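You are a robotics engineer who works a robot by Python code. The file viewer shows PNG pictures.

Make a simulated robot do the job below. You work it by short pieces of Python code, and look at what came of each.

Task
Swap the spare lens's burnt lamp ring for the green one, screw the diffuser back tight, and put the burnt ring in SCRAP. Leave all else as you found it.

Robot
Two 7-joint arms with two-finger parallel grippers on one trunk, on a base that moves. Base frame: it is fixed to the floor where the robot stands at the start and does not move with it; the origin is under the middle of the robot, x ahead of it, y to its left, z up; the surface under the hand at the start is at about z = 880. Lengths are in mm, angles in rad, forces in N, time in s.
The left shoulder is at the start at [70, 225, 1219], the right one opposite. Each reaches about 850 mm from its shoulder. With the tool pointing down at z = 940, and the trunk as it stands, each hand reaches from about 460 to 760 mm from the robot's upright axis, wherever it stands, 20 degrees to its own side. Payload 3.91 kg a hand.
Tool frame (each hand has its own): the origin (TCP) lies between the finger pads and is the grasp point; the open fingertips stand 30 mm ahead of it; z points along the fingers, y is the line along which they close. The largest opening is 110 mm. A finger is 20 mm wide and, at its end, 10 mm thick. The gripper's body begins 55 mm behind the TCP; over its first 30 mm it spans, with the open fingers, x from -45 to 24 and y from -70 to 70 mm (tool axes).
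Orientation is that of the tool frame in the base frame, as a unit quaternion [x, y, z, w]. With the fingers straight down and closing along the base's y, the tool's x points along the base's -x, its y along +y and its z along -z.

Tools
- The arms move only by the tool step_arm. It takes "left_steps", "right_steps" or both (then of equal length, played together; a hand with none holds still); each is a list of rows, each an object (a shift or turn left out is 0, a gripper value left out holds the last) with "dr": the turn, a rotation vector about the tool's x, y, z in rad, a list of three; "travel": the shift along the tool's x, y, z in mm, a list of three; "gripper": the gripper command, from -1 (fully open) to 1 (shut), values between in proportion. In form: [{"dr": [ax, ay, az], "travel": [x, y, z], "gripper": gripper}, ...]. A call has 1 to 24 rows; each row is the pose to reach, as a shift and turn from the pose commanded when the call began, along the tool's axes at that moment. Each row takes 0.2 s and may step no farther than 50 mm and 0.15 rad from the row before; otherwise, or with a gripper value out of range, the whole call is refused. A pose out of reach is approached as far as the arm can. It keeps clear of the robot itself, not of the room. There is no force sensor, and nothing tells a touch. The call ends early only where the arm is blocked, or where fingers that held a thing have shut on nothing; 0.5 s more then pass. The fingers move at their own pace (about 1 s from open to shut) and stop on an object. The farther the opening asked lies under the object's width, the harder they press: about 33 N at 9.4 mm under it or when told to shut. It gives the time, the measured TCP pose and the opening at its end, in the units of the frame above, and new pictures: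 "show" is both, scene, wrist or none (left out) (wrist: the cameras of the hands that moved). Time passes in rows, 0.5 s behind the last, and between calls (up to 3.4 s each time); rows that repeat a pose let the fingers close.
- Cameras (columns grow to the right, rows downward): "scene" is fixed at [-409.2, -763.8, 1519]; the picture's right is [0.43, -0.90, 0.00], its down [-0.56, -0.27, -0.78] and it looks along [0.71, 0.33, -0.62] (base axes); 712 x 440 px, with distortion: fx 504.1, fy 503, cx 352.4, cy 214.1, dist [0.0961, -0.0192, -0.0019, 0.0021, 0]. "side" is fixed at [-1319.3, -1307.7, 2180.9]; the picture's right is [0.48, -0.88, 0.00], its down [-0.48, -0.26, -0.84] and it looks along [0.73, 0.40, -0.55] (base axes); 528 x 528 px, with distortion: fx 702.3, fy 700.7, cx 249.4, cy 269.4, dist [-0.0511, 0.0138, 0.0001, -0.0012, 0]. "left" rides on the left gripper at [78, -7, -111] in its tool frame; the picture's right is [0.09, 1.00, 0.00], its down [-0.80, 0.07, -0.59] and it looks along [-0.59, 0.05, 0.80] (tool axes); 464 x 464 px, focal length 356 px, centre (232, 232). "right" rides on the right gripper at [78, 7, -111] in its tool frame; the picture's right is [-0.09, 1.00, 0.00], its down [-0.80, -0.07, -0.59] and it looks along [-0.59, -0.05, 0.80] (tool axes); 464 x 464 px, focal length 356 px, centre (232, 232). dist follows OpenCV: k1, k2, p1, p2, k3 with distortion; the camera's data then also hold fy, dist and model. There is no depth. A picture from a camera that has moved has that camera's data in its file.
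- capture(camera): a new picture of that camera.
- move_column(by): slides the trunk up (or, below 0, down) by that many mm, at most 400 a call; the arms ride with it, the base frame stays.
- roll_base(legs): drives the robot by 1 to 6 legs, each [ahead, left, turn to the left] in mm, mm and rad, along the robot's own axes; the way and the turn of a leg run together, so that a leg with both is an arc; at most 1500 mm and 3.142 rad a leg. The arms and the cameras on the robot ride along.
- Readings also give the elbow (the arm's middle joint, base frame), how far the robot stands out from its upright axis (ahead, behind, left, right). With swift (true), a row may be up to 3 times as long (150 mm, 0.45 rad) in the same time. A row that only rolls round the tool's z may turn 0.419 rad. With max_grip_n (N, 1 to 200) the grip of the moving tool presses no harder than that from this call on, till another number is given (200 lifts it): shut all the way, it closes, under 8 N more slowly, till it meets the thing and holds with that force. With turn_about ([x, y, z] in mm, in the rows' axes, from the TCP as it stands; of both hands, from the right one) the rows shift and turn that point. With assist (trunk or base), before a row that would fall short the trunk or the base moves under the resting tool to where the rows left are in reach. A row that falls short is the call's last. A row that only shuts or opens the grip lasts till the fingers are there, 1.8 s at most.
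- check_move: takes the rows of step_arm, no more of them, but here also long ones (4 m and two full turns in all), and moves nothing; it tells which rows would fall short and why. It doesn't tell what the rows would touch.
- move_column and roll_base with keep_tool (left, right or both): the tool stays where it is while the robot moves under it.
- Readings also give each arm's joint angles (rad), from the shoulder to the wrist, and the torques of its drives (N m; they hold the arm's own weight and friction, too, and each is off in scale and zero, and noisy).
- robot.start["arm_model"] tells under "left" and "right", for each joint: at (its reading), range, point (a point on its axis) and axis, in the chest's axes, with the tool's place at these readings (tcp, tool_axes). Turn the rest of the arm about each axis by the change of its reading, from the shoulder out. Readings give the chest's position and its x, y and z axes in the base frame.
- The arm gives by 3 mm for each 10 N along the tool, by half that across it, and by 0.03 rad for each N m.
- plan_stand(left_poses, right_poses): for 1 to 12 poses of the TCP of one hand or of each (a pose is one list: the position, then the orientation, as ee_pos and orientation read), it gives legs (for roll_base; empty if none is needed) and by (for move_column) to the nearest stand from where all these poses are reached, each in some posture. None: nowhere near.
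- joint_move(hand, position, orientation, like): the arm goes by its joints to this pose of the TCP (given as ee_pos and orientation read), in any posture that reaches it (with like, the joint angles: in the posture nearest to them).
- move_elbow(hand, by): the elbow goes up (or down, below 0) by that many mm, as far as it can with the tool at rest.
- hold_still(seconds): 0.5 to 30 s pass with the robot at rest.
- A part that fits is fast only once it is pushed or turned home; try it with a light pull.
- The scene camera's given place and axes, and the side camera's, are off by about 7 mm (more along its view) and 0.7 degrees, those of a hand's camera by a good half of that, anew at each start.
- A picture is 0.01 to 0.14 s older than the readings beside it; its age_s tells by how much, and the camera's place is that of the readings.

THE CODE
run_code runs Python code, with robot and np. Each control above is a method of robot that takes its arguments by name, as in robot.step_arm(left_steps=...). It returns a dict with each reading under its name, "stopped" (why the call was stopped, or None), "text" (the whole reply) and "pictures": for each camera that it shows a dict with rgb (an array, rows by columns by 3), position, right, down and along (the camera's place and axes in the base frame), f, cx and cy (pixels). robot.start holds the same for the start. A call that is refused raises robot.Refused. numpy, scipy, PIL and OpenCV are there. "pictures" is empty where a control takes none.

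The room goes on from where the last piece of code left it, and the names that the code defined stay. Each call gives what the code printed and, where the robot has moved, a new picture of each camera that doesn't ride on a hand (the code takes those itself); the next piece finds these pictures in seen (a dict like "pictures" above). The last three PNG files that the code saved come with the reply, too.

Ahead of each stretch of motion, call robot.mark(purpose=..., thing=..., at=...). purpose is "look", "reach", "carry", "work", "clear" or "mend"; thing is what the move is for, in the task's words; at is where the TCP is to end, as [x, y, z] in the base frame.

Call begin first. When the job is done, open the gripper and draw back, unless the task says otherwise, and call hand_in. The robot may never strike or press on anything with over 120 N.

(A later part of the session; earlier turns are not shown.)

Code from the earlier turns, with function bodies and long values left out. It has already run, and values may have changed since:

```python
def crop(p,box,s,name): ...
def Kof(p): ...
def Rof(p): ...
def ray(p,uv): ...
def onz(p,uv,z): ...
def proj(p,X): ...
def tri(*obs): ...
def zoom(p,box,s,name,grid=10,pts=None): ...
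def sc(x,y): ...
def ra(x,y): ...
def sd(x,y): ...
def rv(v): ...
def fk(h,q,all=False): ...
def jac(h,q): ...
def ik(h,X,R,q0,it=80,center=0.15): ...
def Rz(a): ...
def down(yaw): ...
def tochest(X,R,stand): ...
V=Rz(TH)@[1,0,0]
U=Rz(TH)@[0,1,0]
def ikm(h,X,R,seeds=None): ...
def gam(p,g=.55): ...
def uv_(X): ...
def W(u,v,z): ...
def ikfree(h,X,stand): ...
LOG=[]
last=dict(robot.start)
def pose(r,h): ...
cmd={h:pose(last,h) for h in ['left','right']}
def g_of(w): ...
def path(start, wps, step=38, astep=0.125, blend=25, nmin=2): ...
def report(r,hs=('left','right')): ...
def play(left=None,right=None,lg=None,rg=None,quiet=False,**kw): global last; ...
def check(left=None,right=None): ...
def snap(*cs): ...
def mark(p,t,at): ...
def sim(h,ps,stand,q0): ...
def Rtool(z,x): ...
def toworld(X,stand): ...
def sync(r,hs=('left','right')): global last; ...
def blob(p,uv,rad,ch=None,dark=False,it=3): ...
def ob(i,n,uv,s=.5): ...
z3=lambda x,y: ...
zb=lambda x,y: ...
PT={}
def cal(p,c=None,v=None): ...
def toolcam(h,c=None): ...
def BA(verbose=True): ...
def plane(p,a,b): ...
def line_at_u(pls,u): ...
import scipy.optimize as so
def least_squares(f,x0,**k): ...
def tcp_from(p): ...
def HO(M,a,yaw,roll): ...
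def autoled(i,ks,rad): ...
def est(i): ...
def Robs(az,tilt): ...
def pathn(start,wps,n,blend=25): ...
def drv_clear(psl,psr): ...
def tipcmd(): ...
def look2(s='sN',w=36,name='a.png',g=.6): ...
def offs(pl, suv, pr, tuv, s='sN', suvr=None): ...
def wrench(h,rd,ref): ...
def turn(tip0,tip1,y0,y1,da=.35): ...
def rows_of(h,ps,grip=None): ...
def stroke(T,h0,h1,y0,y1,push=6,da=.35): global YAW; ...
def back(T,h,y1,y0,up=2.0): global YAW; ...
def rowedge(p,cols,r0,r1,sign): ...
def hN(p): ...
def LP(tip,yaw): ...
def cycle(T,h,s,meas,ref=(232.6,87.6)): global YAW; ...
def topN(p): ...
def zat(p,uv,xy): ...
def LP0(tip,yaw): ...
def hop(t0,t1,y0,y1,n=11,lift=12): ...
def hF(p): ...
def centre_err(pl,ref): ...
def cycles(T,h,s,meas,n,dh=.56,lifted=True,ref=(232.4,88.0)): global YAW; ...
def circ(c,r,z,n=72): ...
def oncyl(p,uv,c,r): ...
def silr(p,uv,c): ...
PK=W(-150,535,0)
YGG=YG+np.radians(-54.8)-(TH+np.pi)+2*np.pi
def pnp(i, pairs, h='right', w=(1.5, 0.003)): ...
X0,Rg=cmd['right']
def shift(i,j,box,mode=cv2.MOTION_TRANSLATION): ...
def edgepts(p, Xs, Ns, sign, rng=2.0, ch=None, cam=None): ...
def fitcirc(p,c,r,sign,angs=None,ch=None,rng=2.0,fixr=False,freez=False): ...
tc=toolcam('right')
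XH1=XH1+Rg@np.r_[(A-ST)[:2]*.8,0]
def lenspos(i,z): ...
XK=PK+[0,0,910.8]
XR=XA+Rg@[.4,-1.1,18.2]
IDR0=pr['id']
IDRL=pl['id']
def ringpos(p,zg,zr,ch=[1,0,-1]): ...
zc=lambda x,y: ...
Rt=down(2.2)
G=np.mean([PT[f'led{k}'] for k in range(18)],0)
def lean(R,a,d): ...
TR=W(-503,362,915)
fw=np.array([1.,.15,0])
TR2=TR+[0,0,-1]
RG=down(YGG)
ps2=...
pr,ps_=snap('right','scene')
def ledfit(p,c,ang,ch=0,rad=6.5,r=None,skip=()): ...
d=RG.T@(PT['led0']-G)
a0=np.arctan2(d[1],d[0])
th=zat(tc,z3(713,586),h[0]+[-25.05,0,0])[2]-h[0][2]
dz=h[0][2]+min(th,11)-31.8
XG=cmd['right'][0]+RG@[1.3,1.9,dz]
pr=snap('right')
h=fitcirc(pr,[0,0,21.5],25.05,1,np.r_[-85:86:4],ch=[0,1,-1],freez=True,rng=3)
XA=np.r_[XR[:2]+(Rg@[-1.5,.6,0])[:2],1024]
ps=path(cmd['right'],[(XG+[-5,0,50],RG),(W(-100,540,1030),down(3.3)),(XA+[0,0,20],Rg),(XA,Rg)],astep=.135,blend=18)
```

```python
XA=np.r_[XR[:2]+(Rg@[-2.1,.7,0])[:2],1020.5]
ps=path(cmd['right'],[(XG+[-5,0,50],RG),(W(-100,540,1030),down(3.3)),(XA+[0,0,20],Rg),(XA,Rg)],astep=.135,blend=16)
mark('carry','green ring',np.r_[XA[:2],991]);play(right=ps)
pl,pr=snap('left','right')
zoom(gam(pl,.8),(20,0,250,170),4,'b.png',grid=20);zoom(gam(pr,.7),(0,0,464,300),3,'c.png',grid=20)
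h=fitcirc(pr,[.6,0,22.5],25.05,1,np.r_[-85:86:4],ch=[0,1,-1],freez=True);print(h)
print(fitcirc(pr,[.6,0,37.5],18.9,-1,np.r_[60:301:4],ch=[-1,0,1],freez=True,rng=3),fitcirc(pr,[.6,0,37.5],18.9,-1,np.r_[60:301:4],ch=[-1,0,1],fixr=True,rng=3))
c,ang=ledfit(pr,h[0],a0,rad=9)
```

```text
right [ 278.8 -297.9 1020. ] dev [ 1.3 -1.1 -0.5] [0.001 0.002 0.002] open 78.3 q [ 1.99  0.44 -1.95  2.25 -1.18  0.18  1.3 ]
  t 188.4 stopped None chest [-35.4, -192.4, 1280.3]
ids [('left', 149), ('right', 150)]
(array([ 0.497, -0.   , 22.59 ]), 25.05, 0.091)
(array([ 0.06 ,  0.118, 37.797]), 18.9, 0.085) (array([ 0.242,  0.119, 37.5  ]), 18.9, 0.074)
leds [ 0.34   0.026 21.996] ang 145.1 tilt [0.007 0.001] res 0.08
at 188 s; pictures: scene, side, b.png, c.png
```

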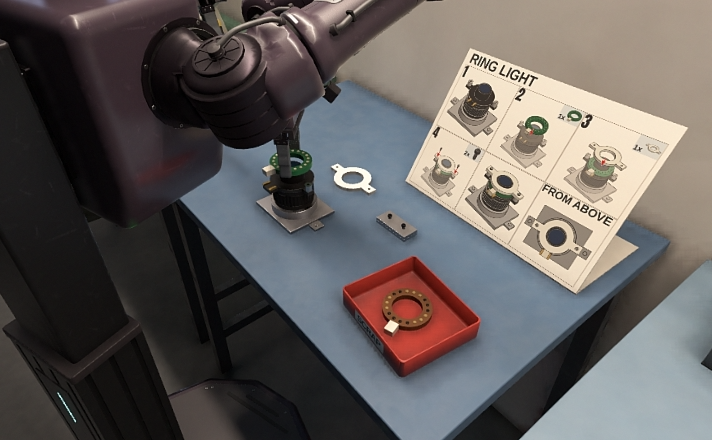

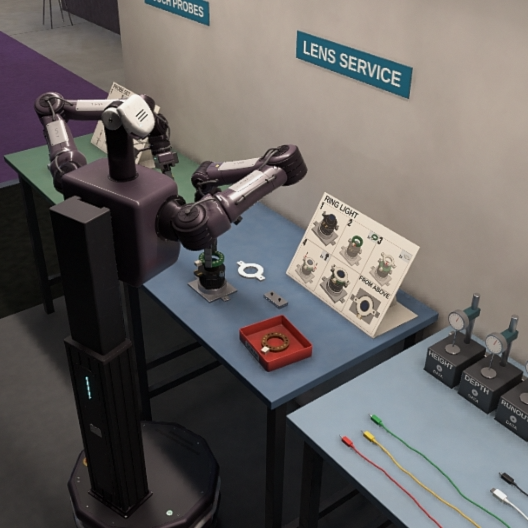

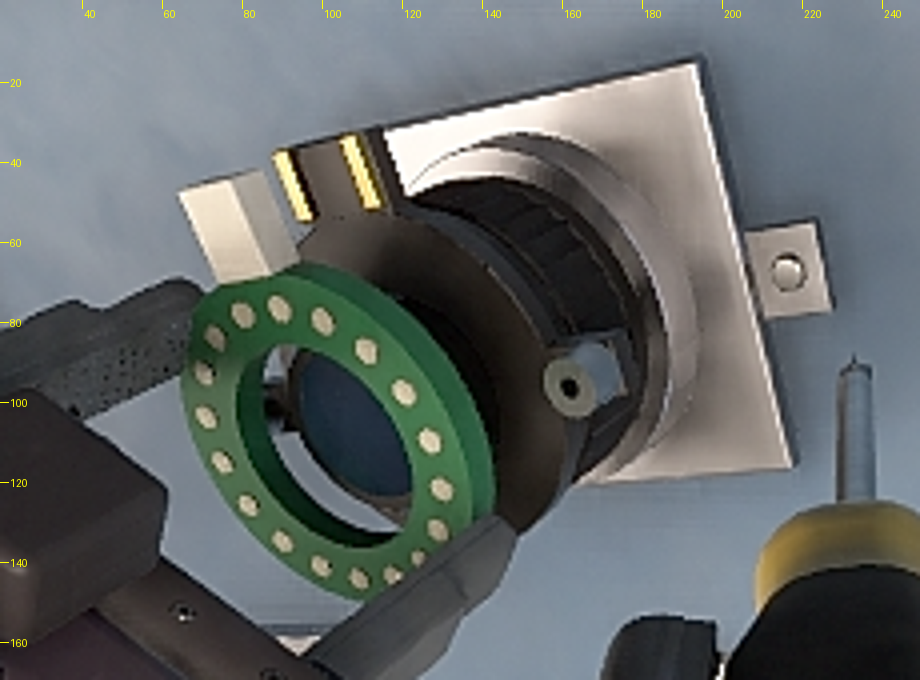

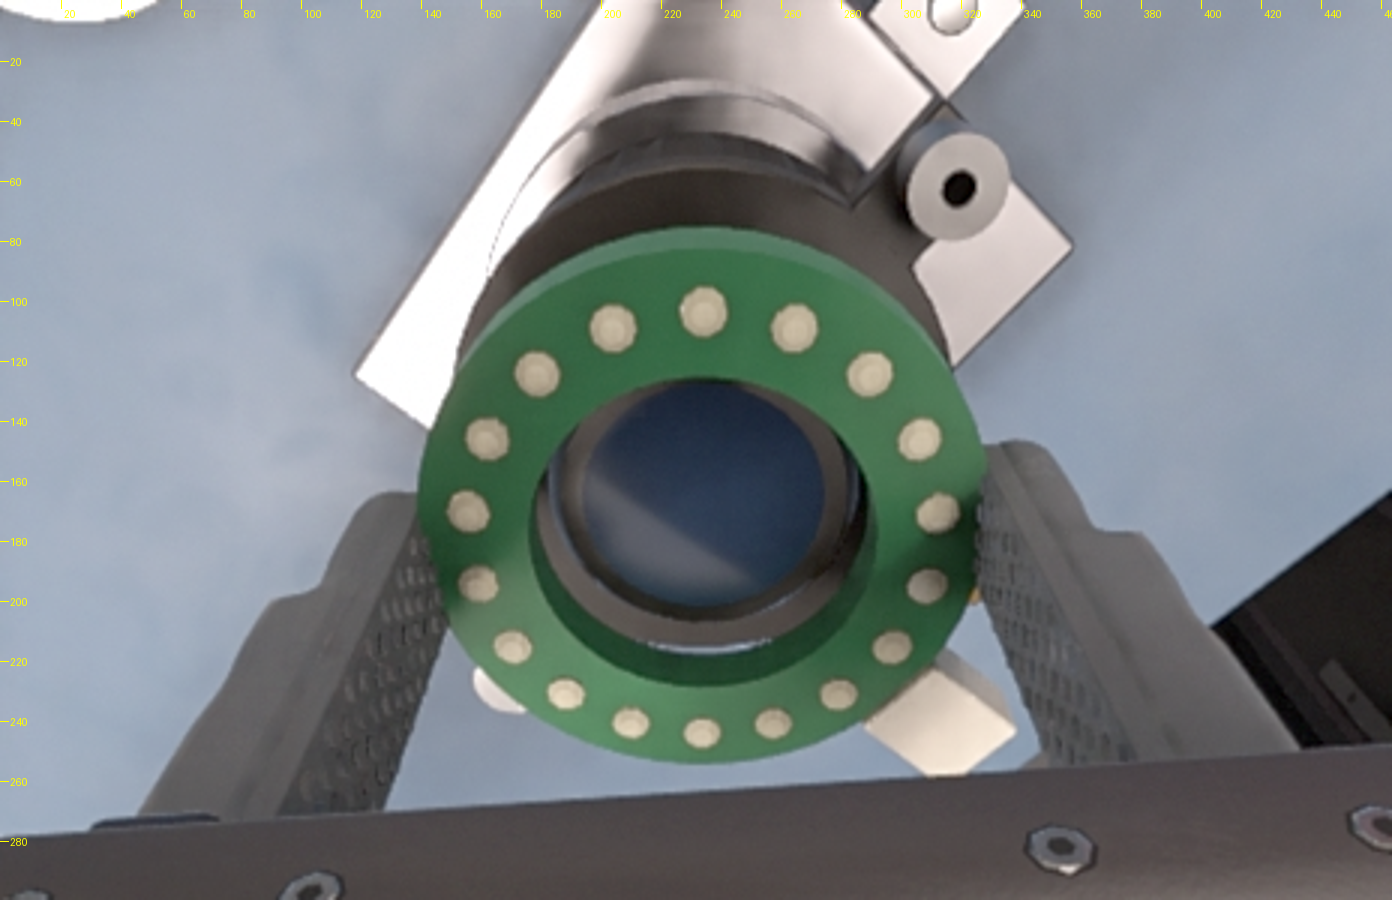

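```python
d=onz(tc,z3(959,189),49.4)-[-.15,.1,0];print(np.degrees(np.arctan2(d[1],d[0])),np.linalg.norm(d[:2]))
d=onz(tc,(587/2.5-.5,277/2.5-.5),20)-[-1.5,.15,0];print('burnt led',np.degrees(np.arctan2(d[1],d[0])))
X1=XA+Rg@[-.5,.1,0]
play(right=[(X1+[0,0,-z],Rg) for z in (2.5,5.5,9,14,19,22)])
pl,pr=snap('left','right');ra_=dict(last)
g,h=ringpos(pr,15.6,22.55,ch=[0,1,-1]);c,ang=ledfit(pr,h,a0,rad=9)
zoom(gam(pl,.8),(20,0,250,170),4,'b.png',grid=20);zoom(gam(pr,.7),(0,0,464,300),2.5,'c.png',grid=20)
```

```text
44.877271913395006 56.262422263395635
burnt led 4.682429097822282
right [ 278.1 -297.8  999.6] dev [ 0.9 -1.4  1.1] [0.001 0.002 0.002] open 78.3 q [ 1.94  0.41 -1.98  2.23 -1.16  0.11  1.29]
  t 189.9 stopped None chest [-35.5, -192.4, 1280.3]
ids [('left', 151), ('right', 152)]
glass (array([ 1.482,  0.596, 15.399]), 18.9, 0.05) ring (array([ 0.547,  0.09 , 22.55 ]), 25.05, 0.058)
leds [ 0.433  0.042 21.784] ang 145.11 tilt [ 0.007 -0.   ] res 0.11
at 190 s; pictures: scene, side, b.png, c.png
```

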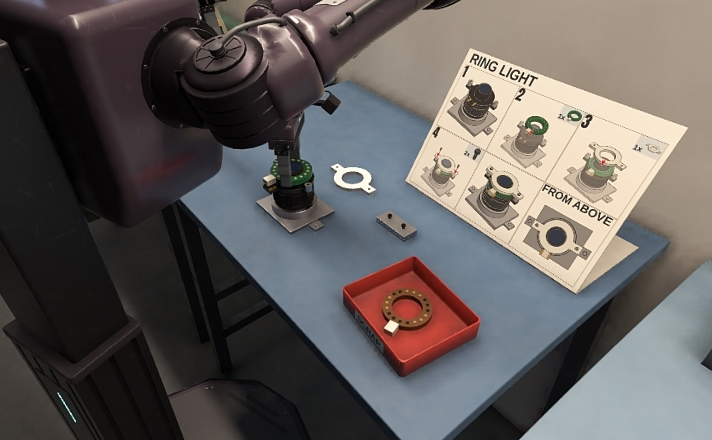

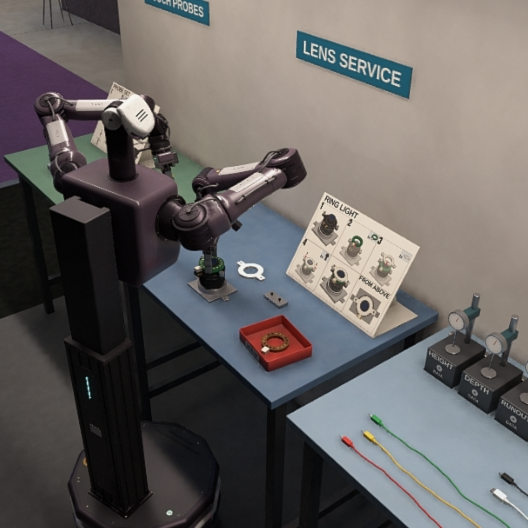

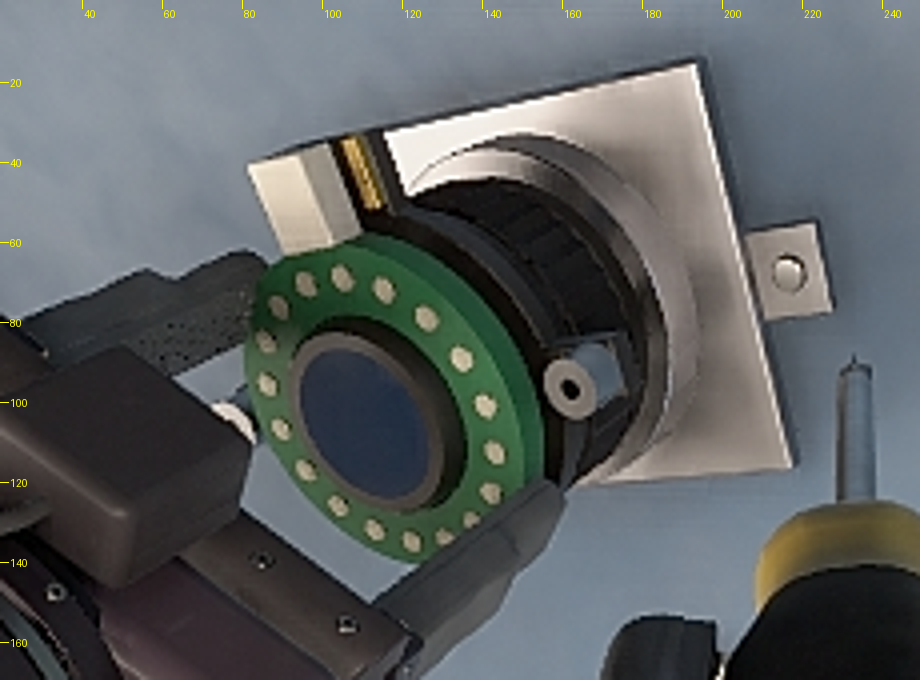

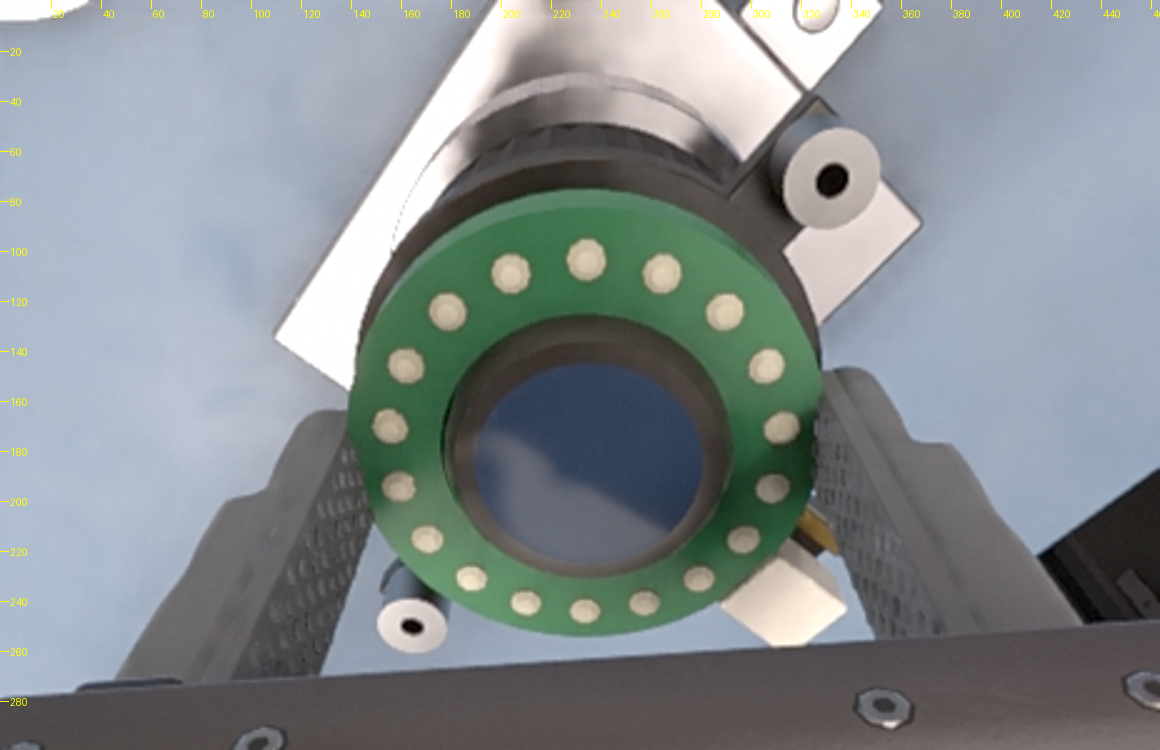

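```python
X1=X1+Rg@[.5,.4,0]
mark('work','green ring',X1+[0,0,-31.3])
play(right=[(X1+[0,0,-z],Rg) for z in (24,26.5,29,31.3)])
pl,pr=snap('left','right');print(wrench('right',last,ra_))
g,h=ringpos(pr,8.6,22.55,ch=[0,1,-1]);c,ang=ledfit(pr,h,a0,rad=9,skip=(1,2,3))
print('burnt',fitcirc(IDR0,[-1.4,.2,20.6],25.05,1,np.r_[-70:71:4],ch=[1,0,-1],freez=True),'green',fitcirc(pr,[.5,0,22.5],25.05,1,np.r_[-70:71:4],ch=[0,1,-1],freez=True))
im=np.concatenate([gam(LOG[i],.8)[20:150,60:190] for i in (IDRL,pl['id'])],1);zoom(im,(0,0,260,130),6.5,'b.png',grid=0)
zoom(gam(pr,.7),(0,0,464,300),2.5,'c.png',grid=20)
```

```text
right [ 276.4 -297.4  991.1] dev [-0.6 -0.4  1.9] [ 0.002 -0.001  0.002] open 78.3 q [ 1.92  0.41 -2.    2.22 -1.16  0.09  1.28]
  t 190.9 stopped None chest [-35.7, -192.7, 1280.4]
ids [('left', 153), ('right', 154)]
(array([ 0.679, -1.53 ,  3.863]), array([ 0.39,  0.09, -0.01]))
glass (array([1.754, 0.232, 7.966]), 18.9, 0.07) ring (array([ 0.563,  0.07 , 22.55 ]), 25.05, 0.069)
leds [ 0.543  0.062 21.548] ang 145.12 tilt [0.01  0.001] res 0.09
burnt (array([-1.417,  0.139, 20.465]), 25.05, 0.013) green (array([ 0.656,  0.037, 22.305]), 25.05, 0.05)
at 191 s; pictures: scene, side, b.png, c.png
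```

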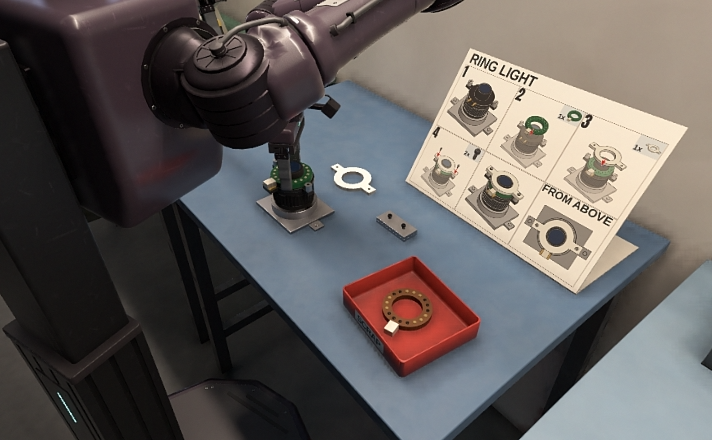

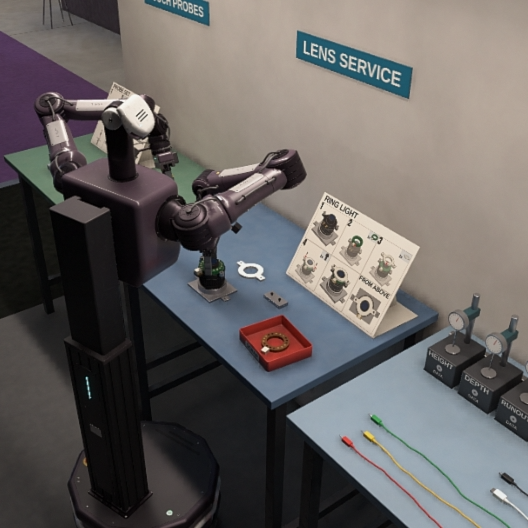

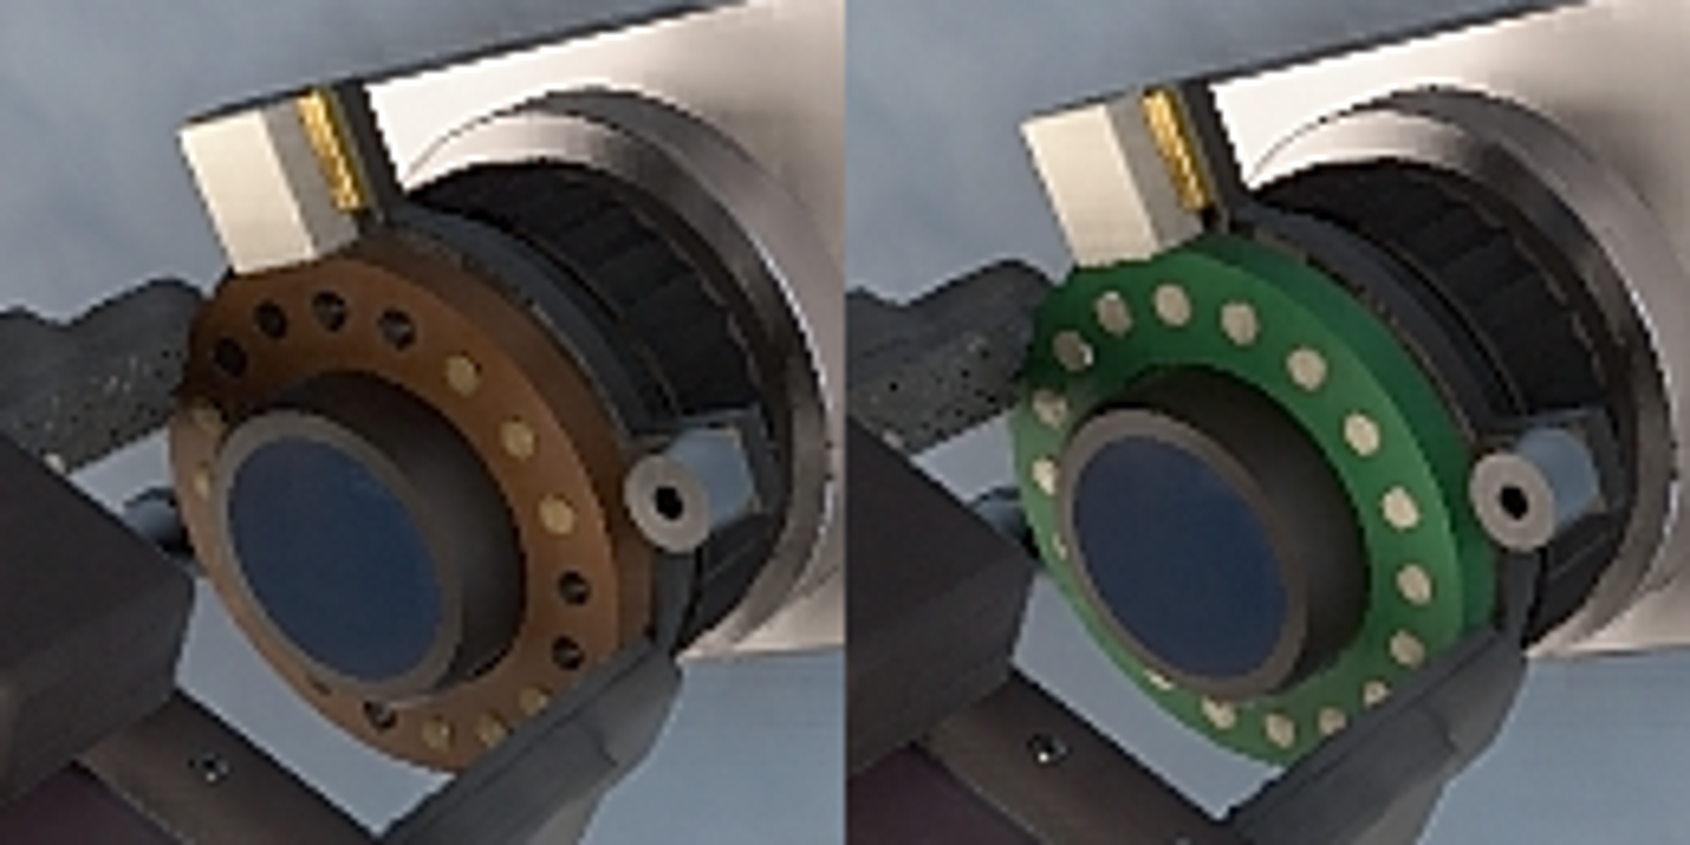

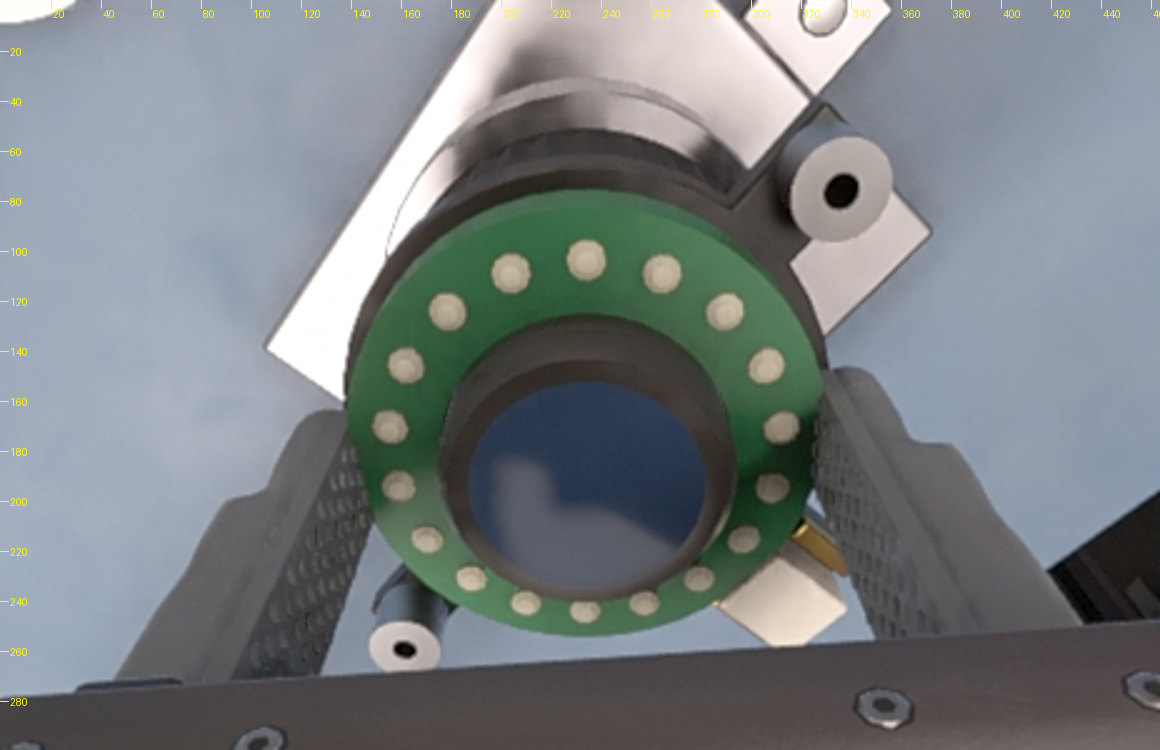

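```python
X2=X1+[0,0,-30]+Rg@[.7,0,0]
play(right=[(X2,Rg),(X2,Rg)],rg=[0,98],quiet=True)
pr=snap('right');g,h=ringpos(pr,8,22.3,ch=[0,1,-1])
XK2=XK+Rg@[1.1,0,0]
ps=path(cmd['right'],[(np.r_[X2[:2],1034],None),(PK-50*V+[0,0,1032],None),(XK2+[0,0,70],None),(XK2+[0,0,12],None)],step=36,blend=18)
for p in ps:print(uv_(p[0]).round())
mark('reach','diffuser',XK2);play(right=ps)
pl,pr=snap('left','right');h=fitcirc(pr,[0,0,36],25.05,1,np.r_[-100:101:5],freez=True,rng=4);print(h)
im=np.concatenate([gam(LOG[i],.8)[20:150,60:190] for i in (136,pl['id'])],1);zoom(im,(0,0,260,130),5,'b.png',grid=0)
zoom(pr,(0,0,464,300),2,'c.png',grid=20)
```

```text
ids [('right', 155)]
glass (array([ 1.701, -0.47 ,  7.337]), 18.9, 0.02) ring (array([ 0.426, -0.406, 22.3  ]), 25.05, 0.094)
[-153.  377. 1012.]
[-153.  390. 1033.]
[-152.  424. 1033.]
[-151.  459. 1032.]
[-150.  491. 1024.]
[-150.  516. 1001.]
[-151.  534.  973.]
[-151.  536.  939.]
[-151.  536.  923.]
right [ 422.7 -360.4  922.3] dev [ 0.2  1.9 -0.5] [0.    0.    0.002] open 98.3 q [ 1.8   0.39 -2.19  1.67 -1.02  0.16  0.78]
  t 193.9 stopped None chest [-34.9, -192.5, 1280.1]
ids [('left', 156), ('right', 157)]
(array([ 0.307,  0.763, 34.973]), 25.05, 0.02)
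at 194 s; pictures: scene, side, b.png, c.png
```

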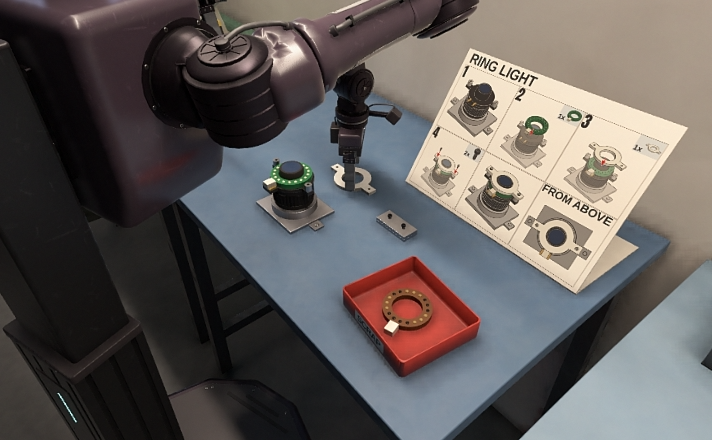

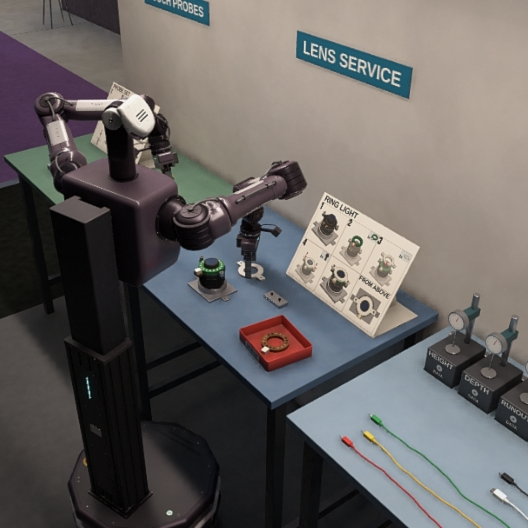

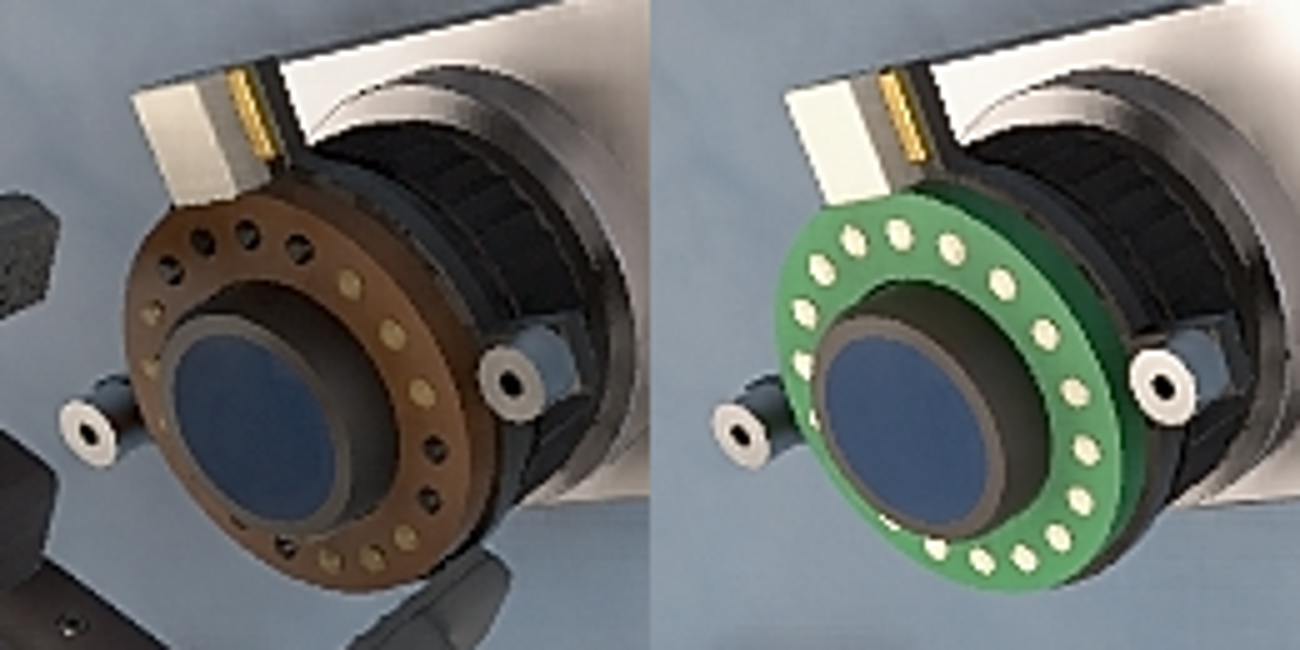

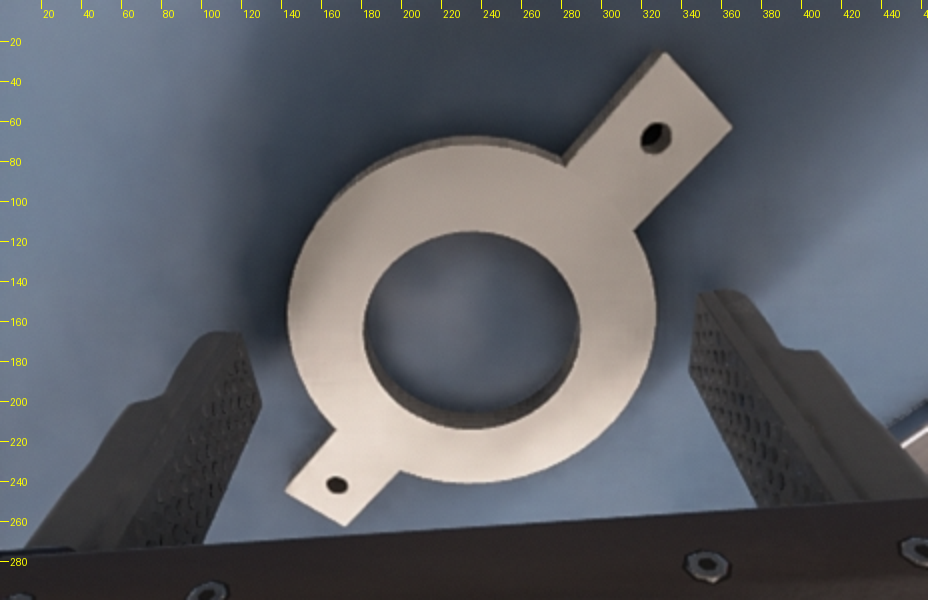

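```python
XK3=cmd['right'][0]+Rg@[0,.7,11.7]
ps=path(cmd['right'],[(XK3,Rg)],nmin=2)
play(right=ps+[ps[-1]],rg=[98]*len(ps)+[0],max_grip_n=25)
pr=snap('right');h=fitcirc(pr,[0,0,23.3],25.05,1,np.r_[-100:101:5],freez=True,rng=3);print(h)
assert 79<last['right_opening']<82 and h[0][2]<25
XA=np.r_[X2[:2]+(Rg@[.6-h[0][0],-.2,0])[:2],1019]
ps=path(cmd['right'],[(XK3+[0,0,70],None),(PK-50*V+[0,0,1034],None),(XA+[0,0,16],None),(XA,None)],step=32,blend=15)
mark('carry','diffuser',np.r_[XA[:2],1003]);play(right=ps)
pl,pr=snap('left','right')
h=fitcirc(pr,h[0],25.05,1,np.r_[-100:101:5],freez=True);print(h)
g=fitcirc(pr,[.6,0,36],18.9,-1,np.r_[60:301:4],ch=[-1,0,1],freez=True,rng=3);print(g)
zoom(gam(pl,.8),(20,0,250,170),4,'b.png',grid=20);zoom(gam(pr,.8),(0,0,464,300),3,'c.png',grid=20)
```

```text
right [ 422.3 -363.5  912.1] dev [ 0.5 -0.9  1. ] [-0.002  0.004  0.002] open 80.0 q [ 1.78  0.38 -2.2   1.65 -1.01  0.15  0.77]
  t 195.8 stopped None chest [-34.9, -192.6, 1280.1]
ids [('right', 158)]
(array([ 0.006,  0.055, 23.954]), 25.05, 0.014)
right [ 277.  -297.9 1018.1] dev [-0.6  0.3 -0.9] [-0.001  0.008  0.002] open 80.0 q [ 1.98  0.43 -1.95  2.25 -1.19  0.17  1.3 ]
  t 198.3 stopped None chest [-35.1, -192.5, 1280.6]
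ids [('left', 159), ('right', 160)]
(array([-0.073,  0.046, 23.882]), 25.05, 0.01)
(array([ 0.487, -0.933, 35.141]), 18.9, 0.085)
at 198 s; pictures: scene, side, b.png, c.png
```

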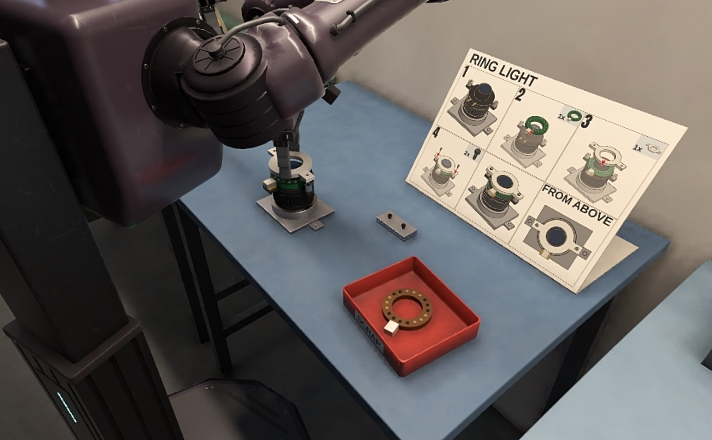

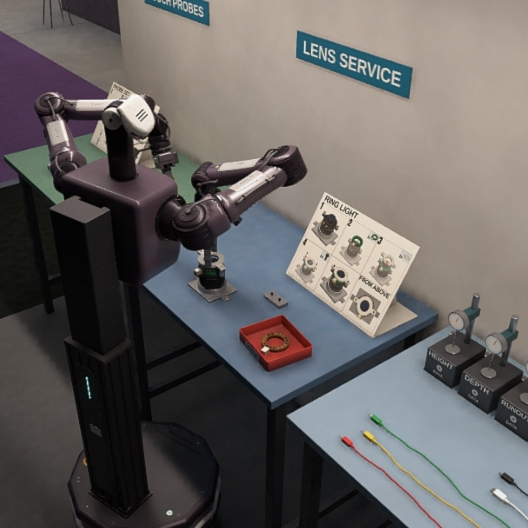

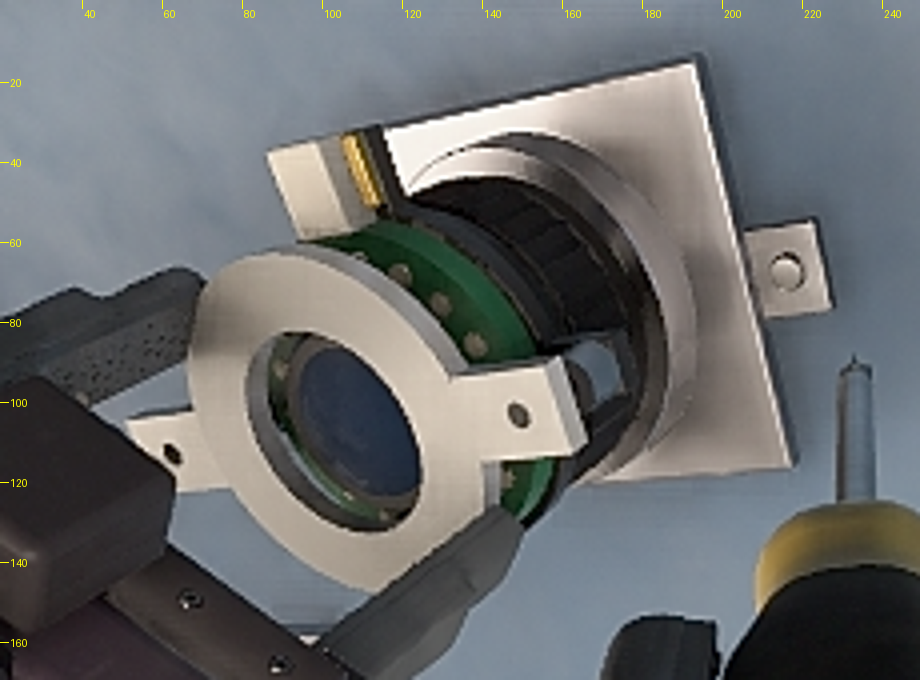

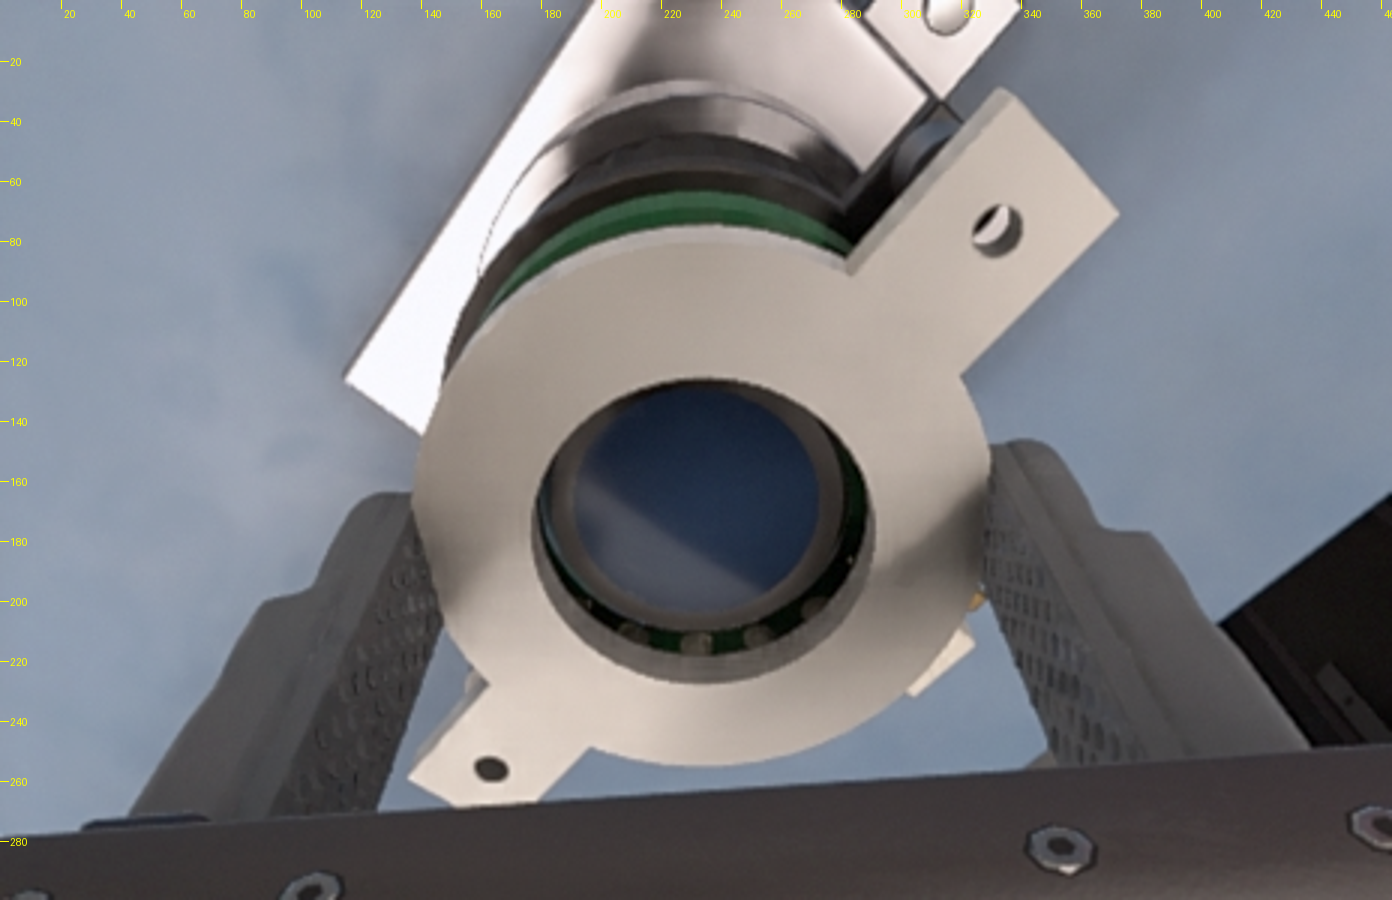

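```python
def ang2(d): return np.degrees(np.arctan2(d[1],d[0]))
A,B=onz(tc,z3(997,230),23.9),onz(tc,z3(491,769),23.9);print(A,B,(A+B)/2,ang2(A-B),np.linalg.norm(A-B))
def plate_yaw(p,g):
    # direction of the base plate's back edge in the tool's axes
    if isinstance(p,int):p=LOG[p]
    u,v=Rg.T@U,Rg.T@V;c=np.array([g[0],g[1],g[2]+96.2]);Xs=np.array([c+v*53.8+u*s for s in np.arange(-25,58,2)])
    e=edgepts(p,Xs,[v]*len(Xs),-1,3);Q=np.array([onz(tc,w,c[2]) for w in e[:,:2]]);k=np.polyfit(Q@u,Q@v,1);return np.degrees(k[0])
print(plate_yaw(98,[.7,.68,37.4]),plate_yaw(137,[-.24,-1.16,25.5]),plate_yaw(152,[1.5,.6,15.4]),plate_yaw(160,g[0]))
A2,B2=onz(tc,z3(967,213),25.5+11.6),onz(tc,z3(495,725),25.5+11.6);print('posts137',ang2(A2-B2),(A2+B2)/2,np.linalg.norm(A2-B2))
X1=XA+Rg@[.8,-.8,0]
play(right=[(X1+[0,0,-z],Rg) for z in (1.5,4,7.5,11,13.3)])
pl,pr=snap('left','right');g,h=lenspos(pr['id'],24.5);print(plate_yaw(pr,g))
zoom(gam(pr,.7),(270,15,390,135),8,'c.png',grid=20)
```

```text
[40.091 39.432 23.9  ] [-39.401 -39.513  23.9  ] [ 0.345 -0.04  23.9  ] 44.80200266209259 112.03229226045076
0.15297754922256554 0.18570870922316104 0.1515847339033951 0.15878094638579052
posts137 45.053060086352566 [-0.391 -1.266 37.1  ] 112.33978642023905
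right [ 278.8 -298.9 1005.8] dev [ 0.1 -0.3  0.1] [-0.002  0.004  0.002] open 80.0 q [ 1.95  0.42 -1.97  2.23 -1.18  0.14  1.28]
  t 199.5 stopped None chest [-35.4, -192.4, 1280.6]
ids [('left', 161), ('right', 162)]
glass (array([-0.107,  0.331, 22.256]), 18.9, 0.058) hole (array([-0.231,  0.046, 24.403]), 25.05, 0.019)
0.14717415205941756
at 200 s; pictures: scene, side, c.png
```

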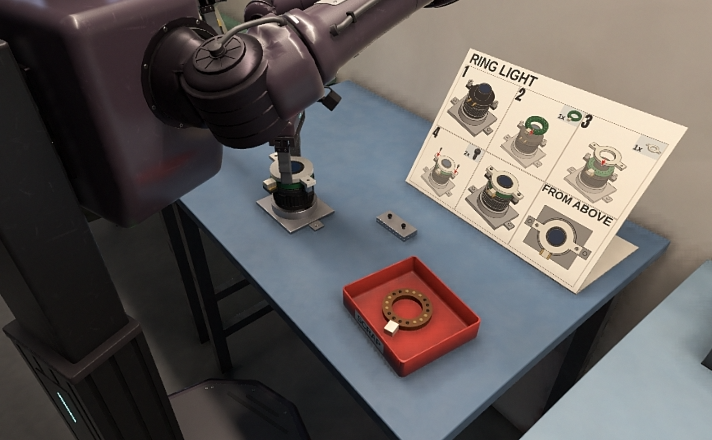

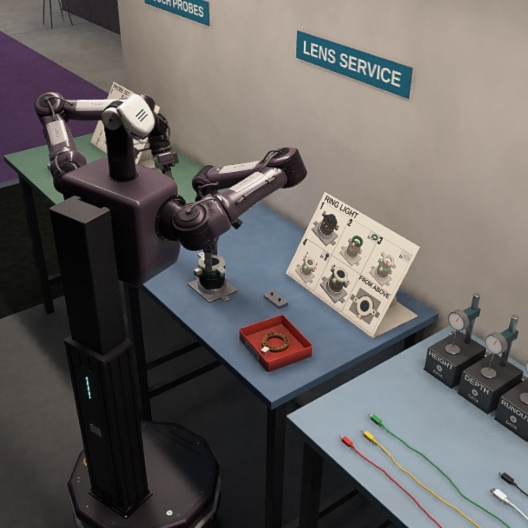

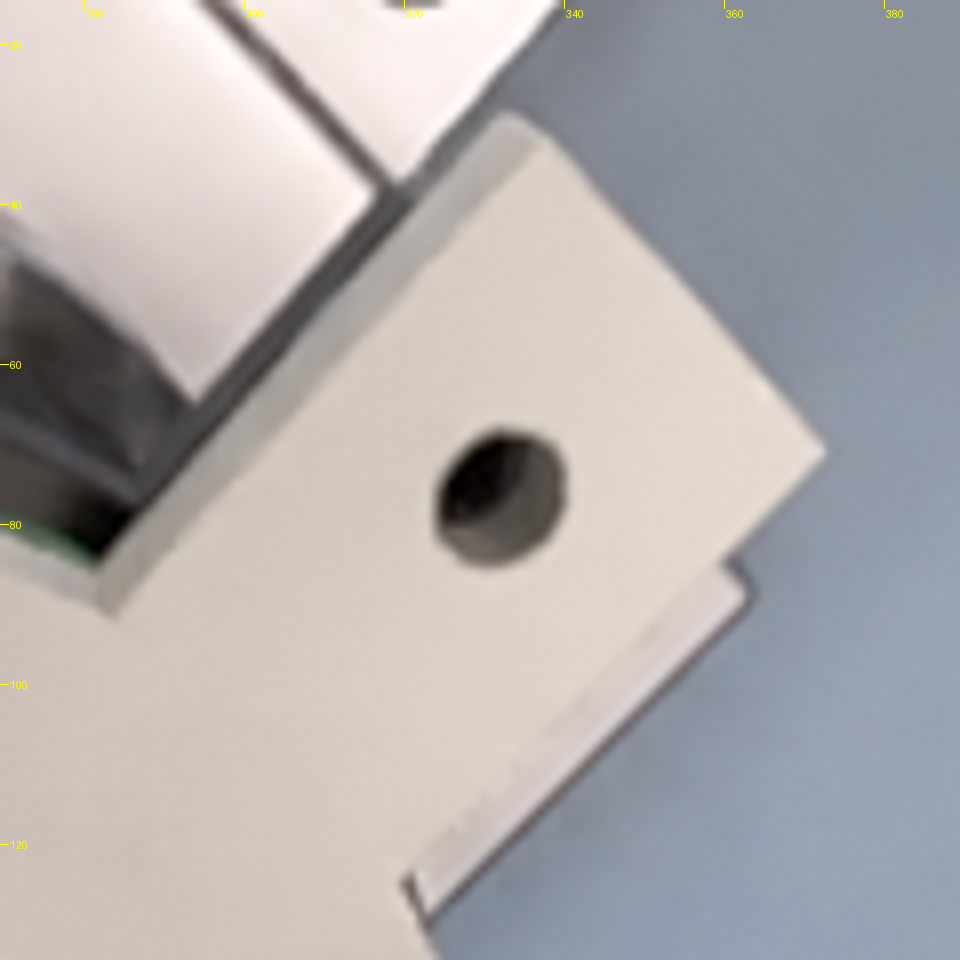

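```python
Rg2=Rg@rv([0,0,.003]);X2=X1+Rg@[-.1,.15,0]+[0,0,-15.8]
play(right=[(X2+[0,0,1],Rg2),(X2,Rg2),(X2,Rg2)],rg=[0,0,96])
pl,pr=snap('left','right');IDS=pr['id'];g,h=lenspos(pr['id'],23.8);print(plate_yaw(pr,g))
A,B=[onz(tc,blob(pr,proj(tc,h+s*np.array([39.7,39.7,0]))[0],rad,dark=True),h[2]) for s,rad in ((1,12),(-1,8))];print(A,B,(A+B)/2,ang2(A-B))
zoom(gam(pr,.7),(0,0,464,300),2.5,'a.png',grid=20)
assert abs(h[2]-g[2]-3.6)<.9 and np.linalg.norm(h[:2]-g[:2]+[.3,0])<.9
XQ=XH1+[0,0,-5.3]+Rg@[.6,-.3,0]
ps=path(cmd['right'],[(np.r_[X2[:2],1034],Rg),(np.r_[X2[:2]*.4+XQ[:2]*.6,1030],None),(XQ+[0,0,50],None),(XQ,None)],step=32,blend=15)
for p in ps:print(uv_(p[0]).round())
mark('reach','far screw',XQ);play(right=ps,rg=[96,96,18])
pr=snap('right');zoom(gam(pr,.6),(190,70,310,200),7,'b.png')
```

```text
right [ 280.2 -299.1 1002.6] dev [ 1.7 -0.5 -0.6] [ 0.002 -0.001  0.005] open 96.4 q [ 1.95  0.42 -1.98  2.23 -1.17  0.12  1.28]
  t 200.6 stopped None chest [-35.4, -192.4, 1280.5]
ids [('left', 163), ('right', 164)]
glass (array([-0.165,  0.903, 19.355]), 18.9, 0.05) hole (array([-0.342,  0.215, 23.331]), 25.05, 0.013)
0.27763452028864155
[39.669 39.905 23.331] [-39.807 -39.359  23.331] [-0.069  0.273 23.331] 44.923673694937804
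[-154.  378. 1021.]
[-167.  388. 1033.]
[-190.  406. 1032.]
[-214.  423. 1031.]
[-238.  441. 1030.]
[-259.  457. 1022.]
[-279.  471. 1006.]
[-299.  486.  989.]
[-313.  496.  969.]
[-314.  497.  940.]
[-314.  497.  927.]
right [ 318.8 -495.   927. ] dev [ 0.1 -1.4  0.1] [0.002 0.003 0.   ] open 26.2 q [ 1.81  1.   -2.19  2.04 -1.14 -0.07  0.51]
  t 203.3 stopped None chest [-34.7, -192.8, 1281.7]
ids [('right', 165)]
at 203 s; pictures: scene, side, a.png, b.png
```

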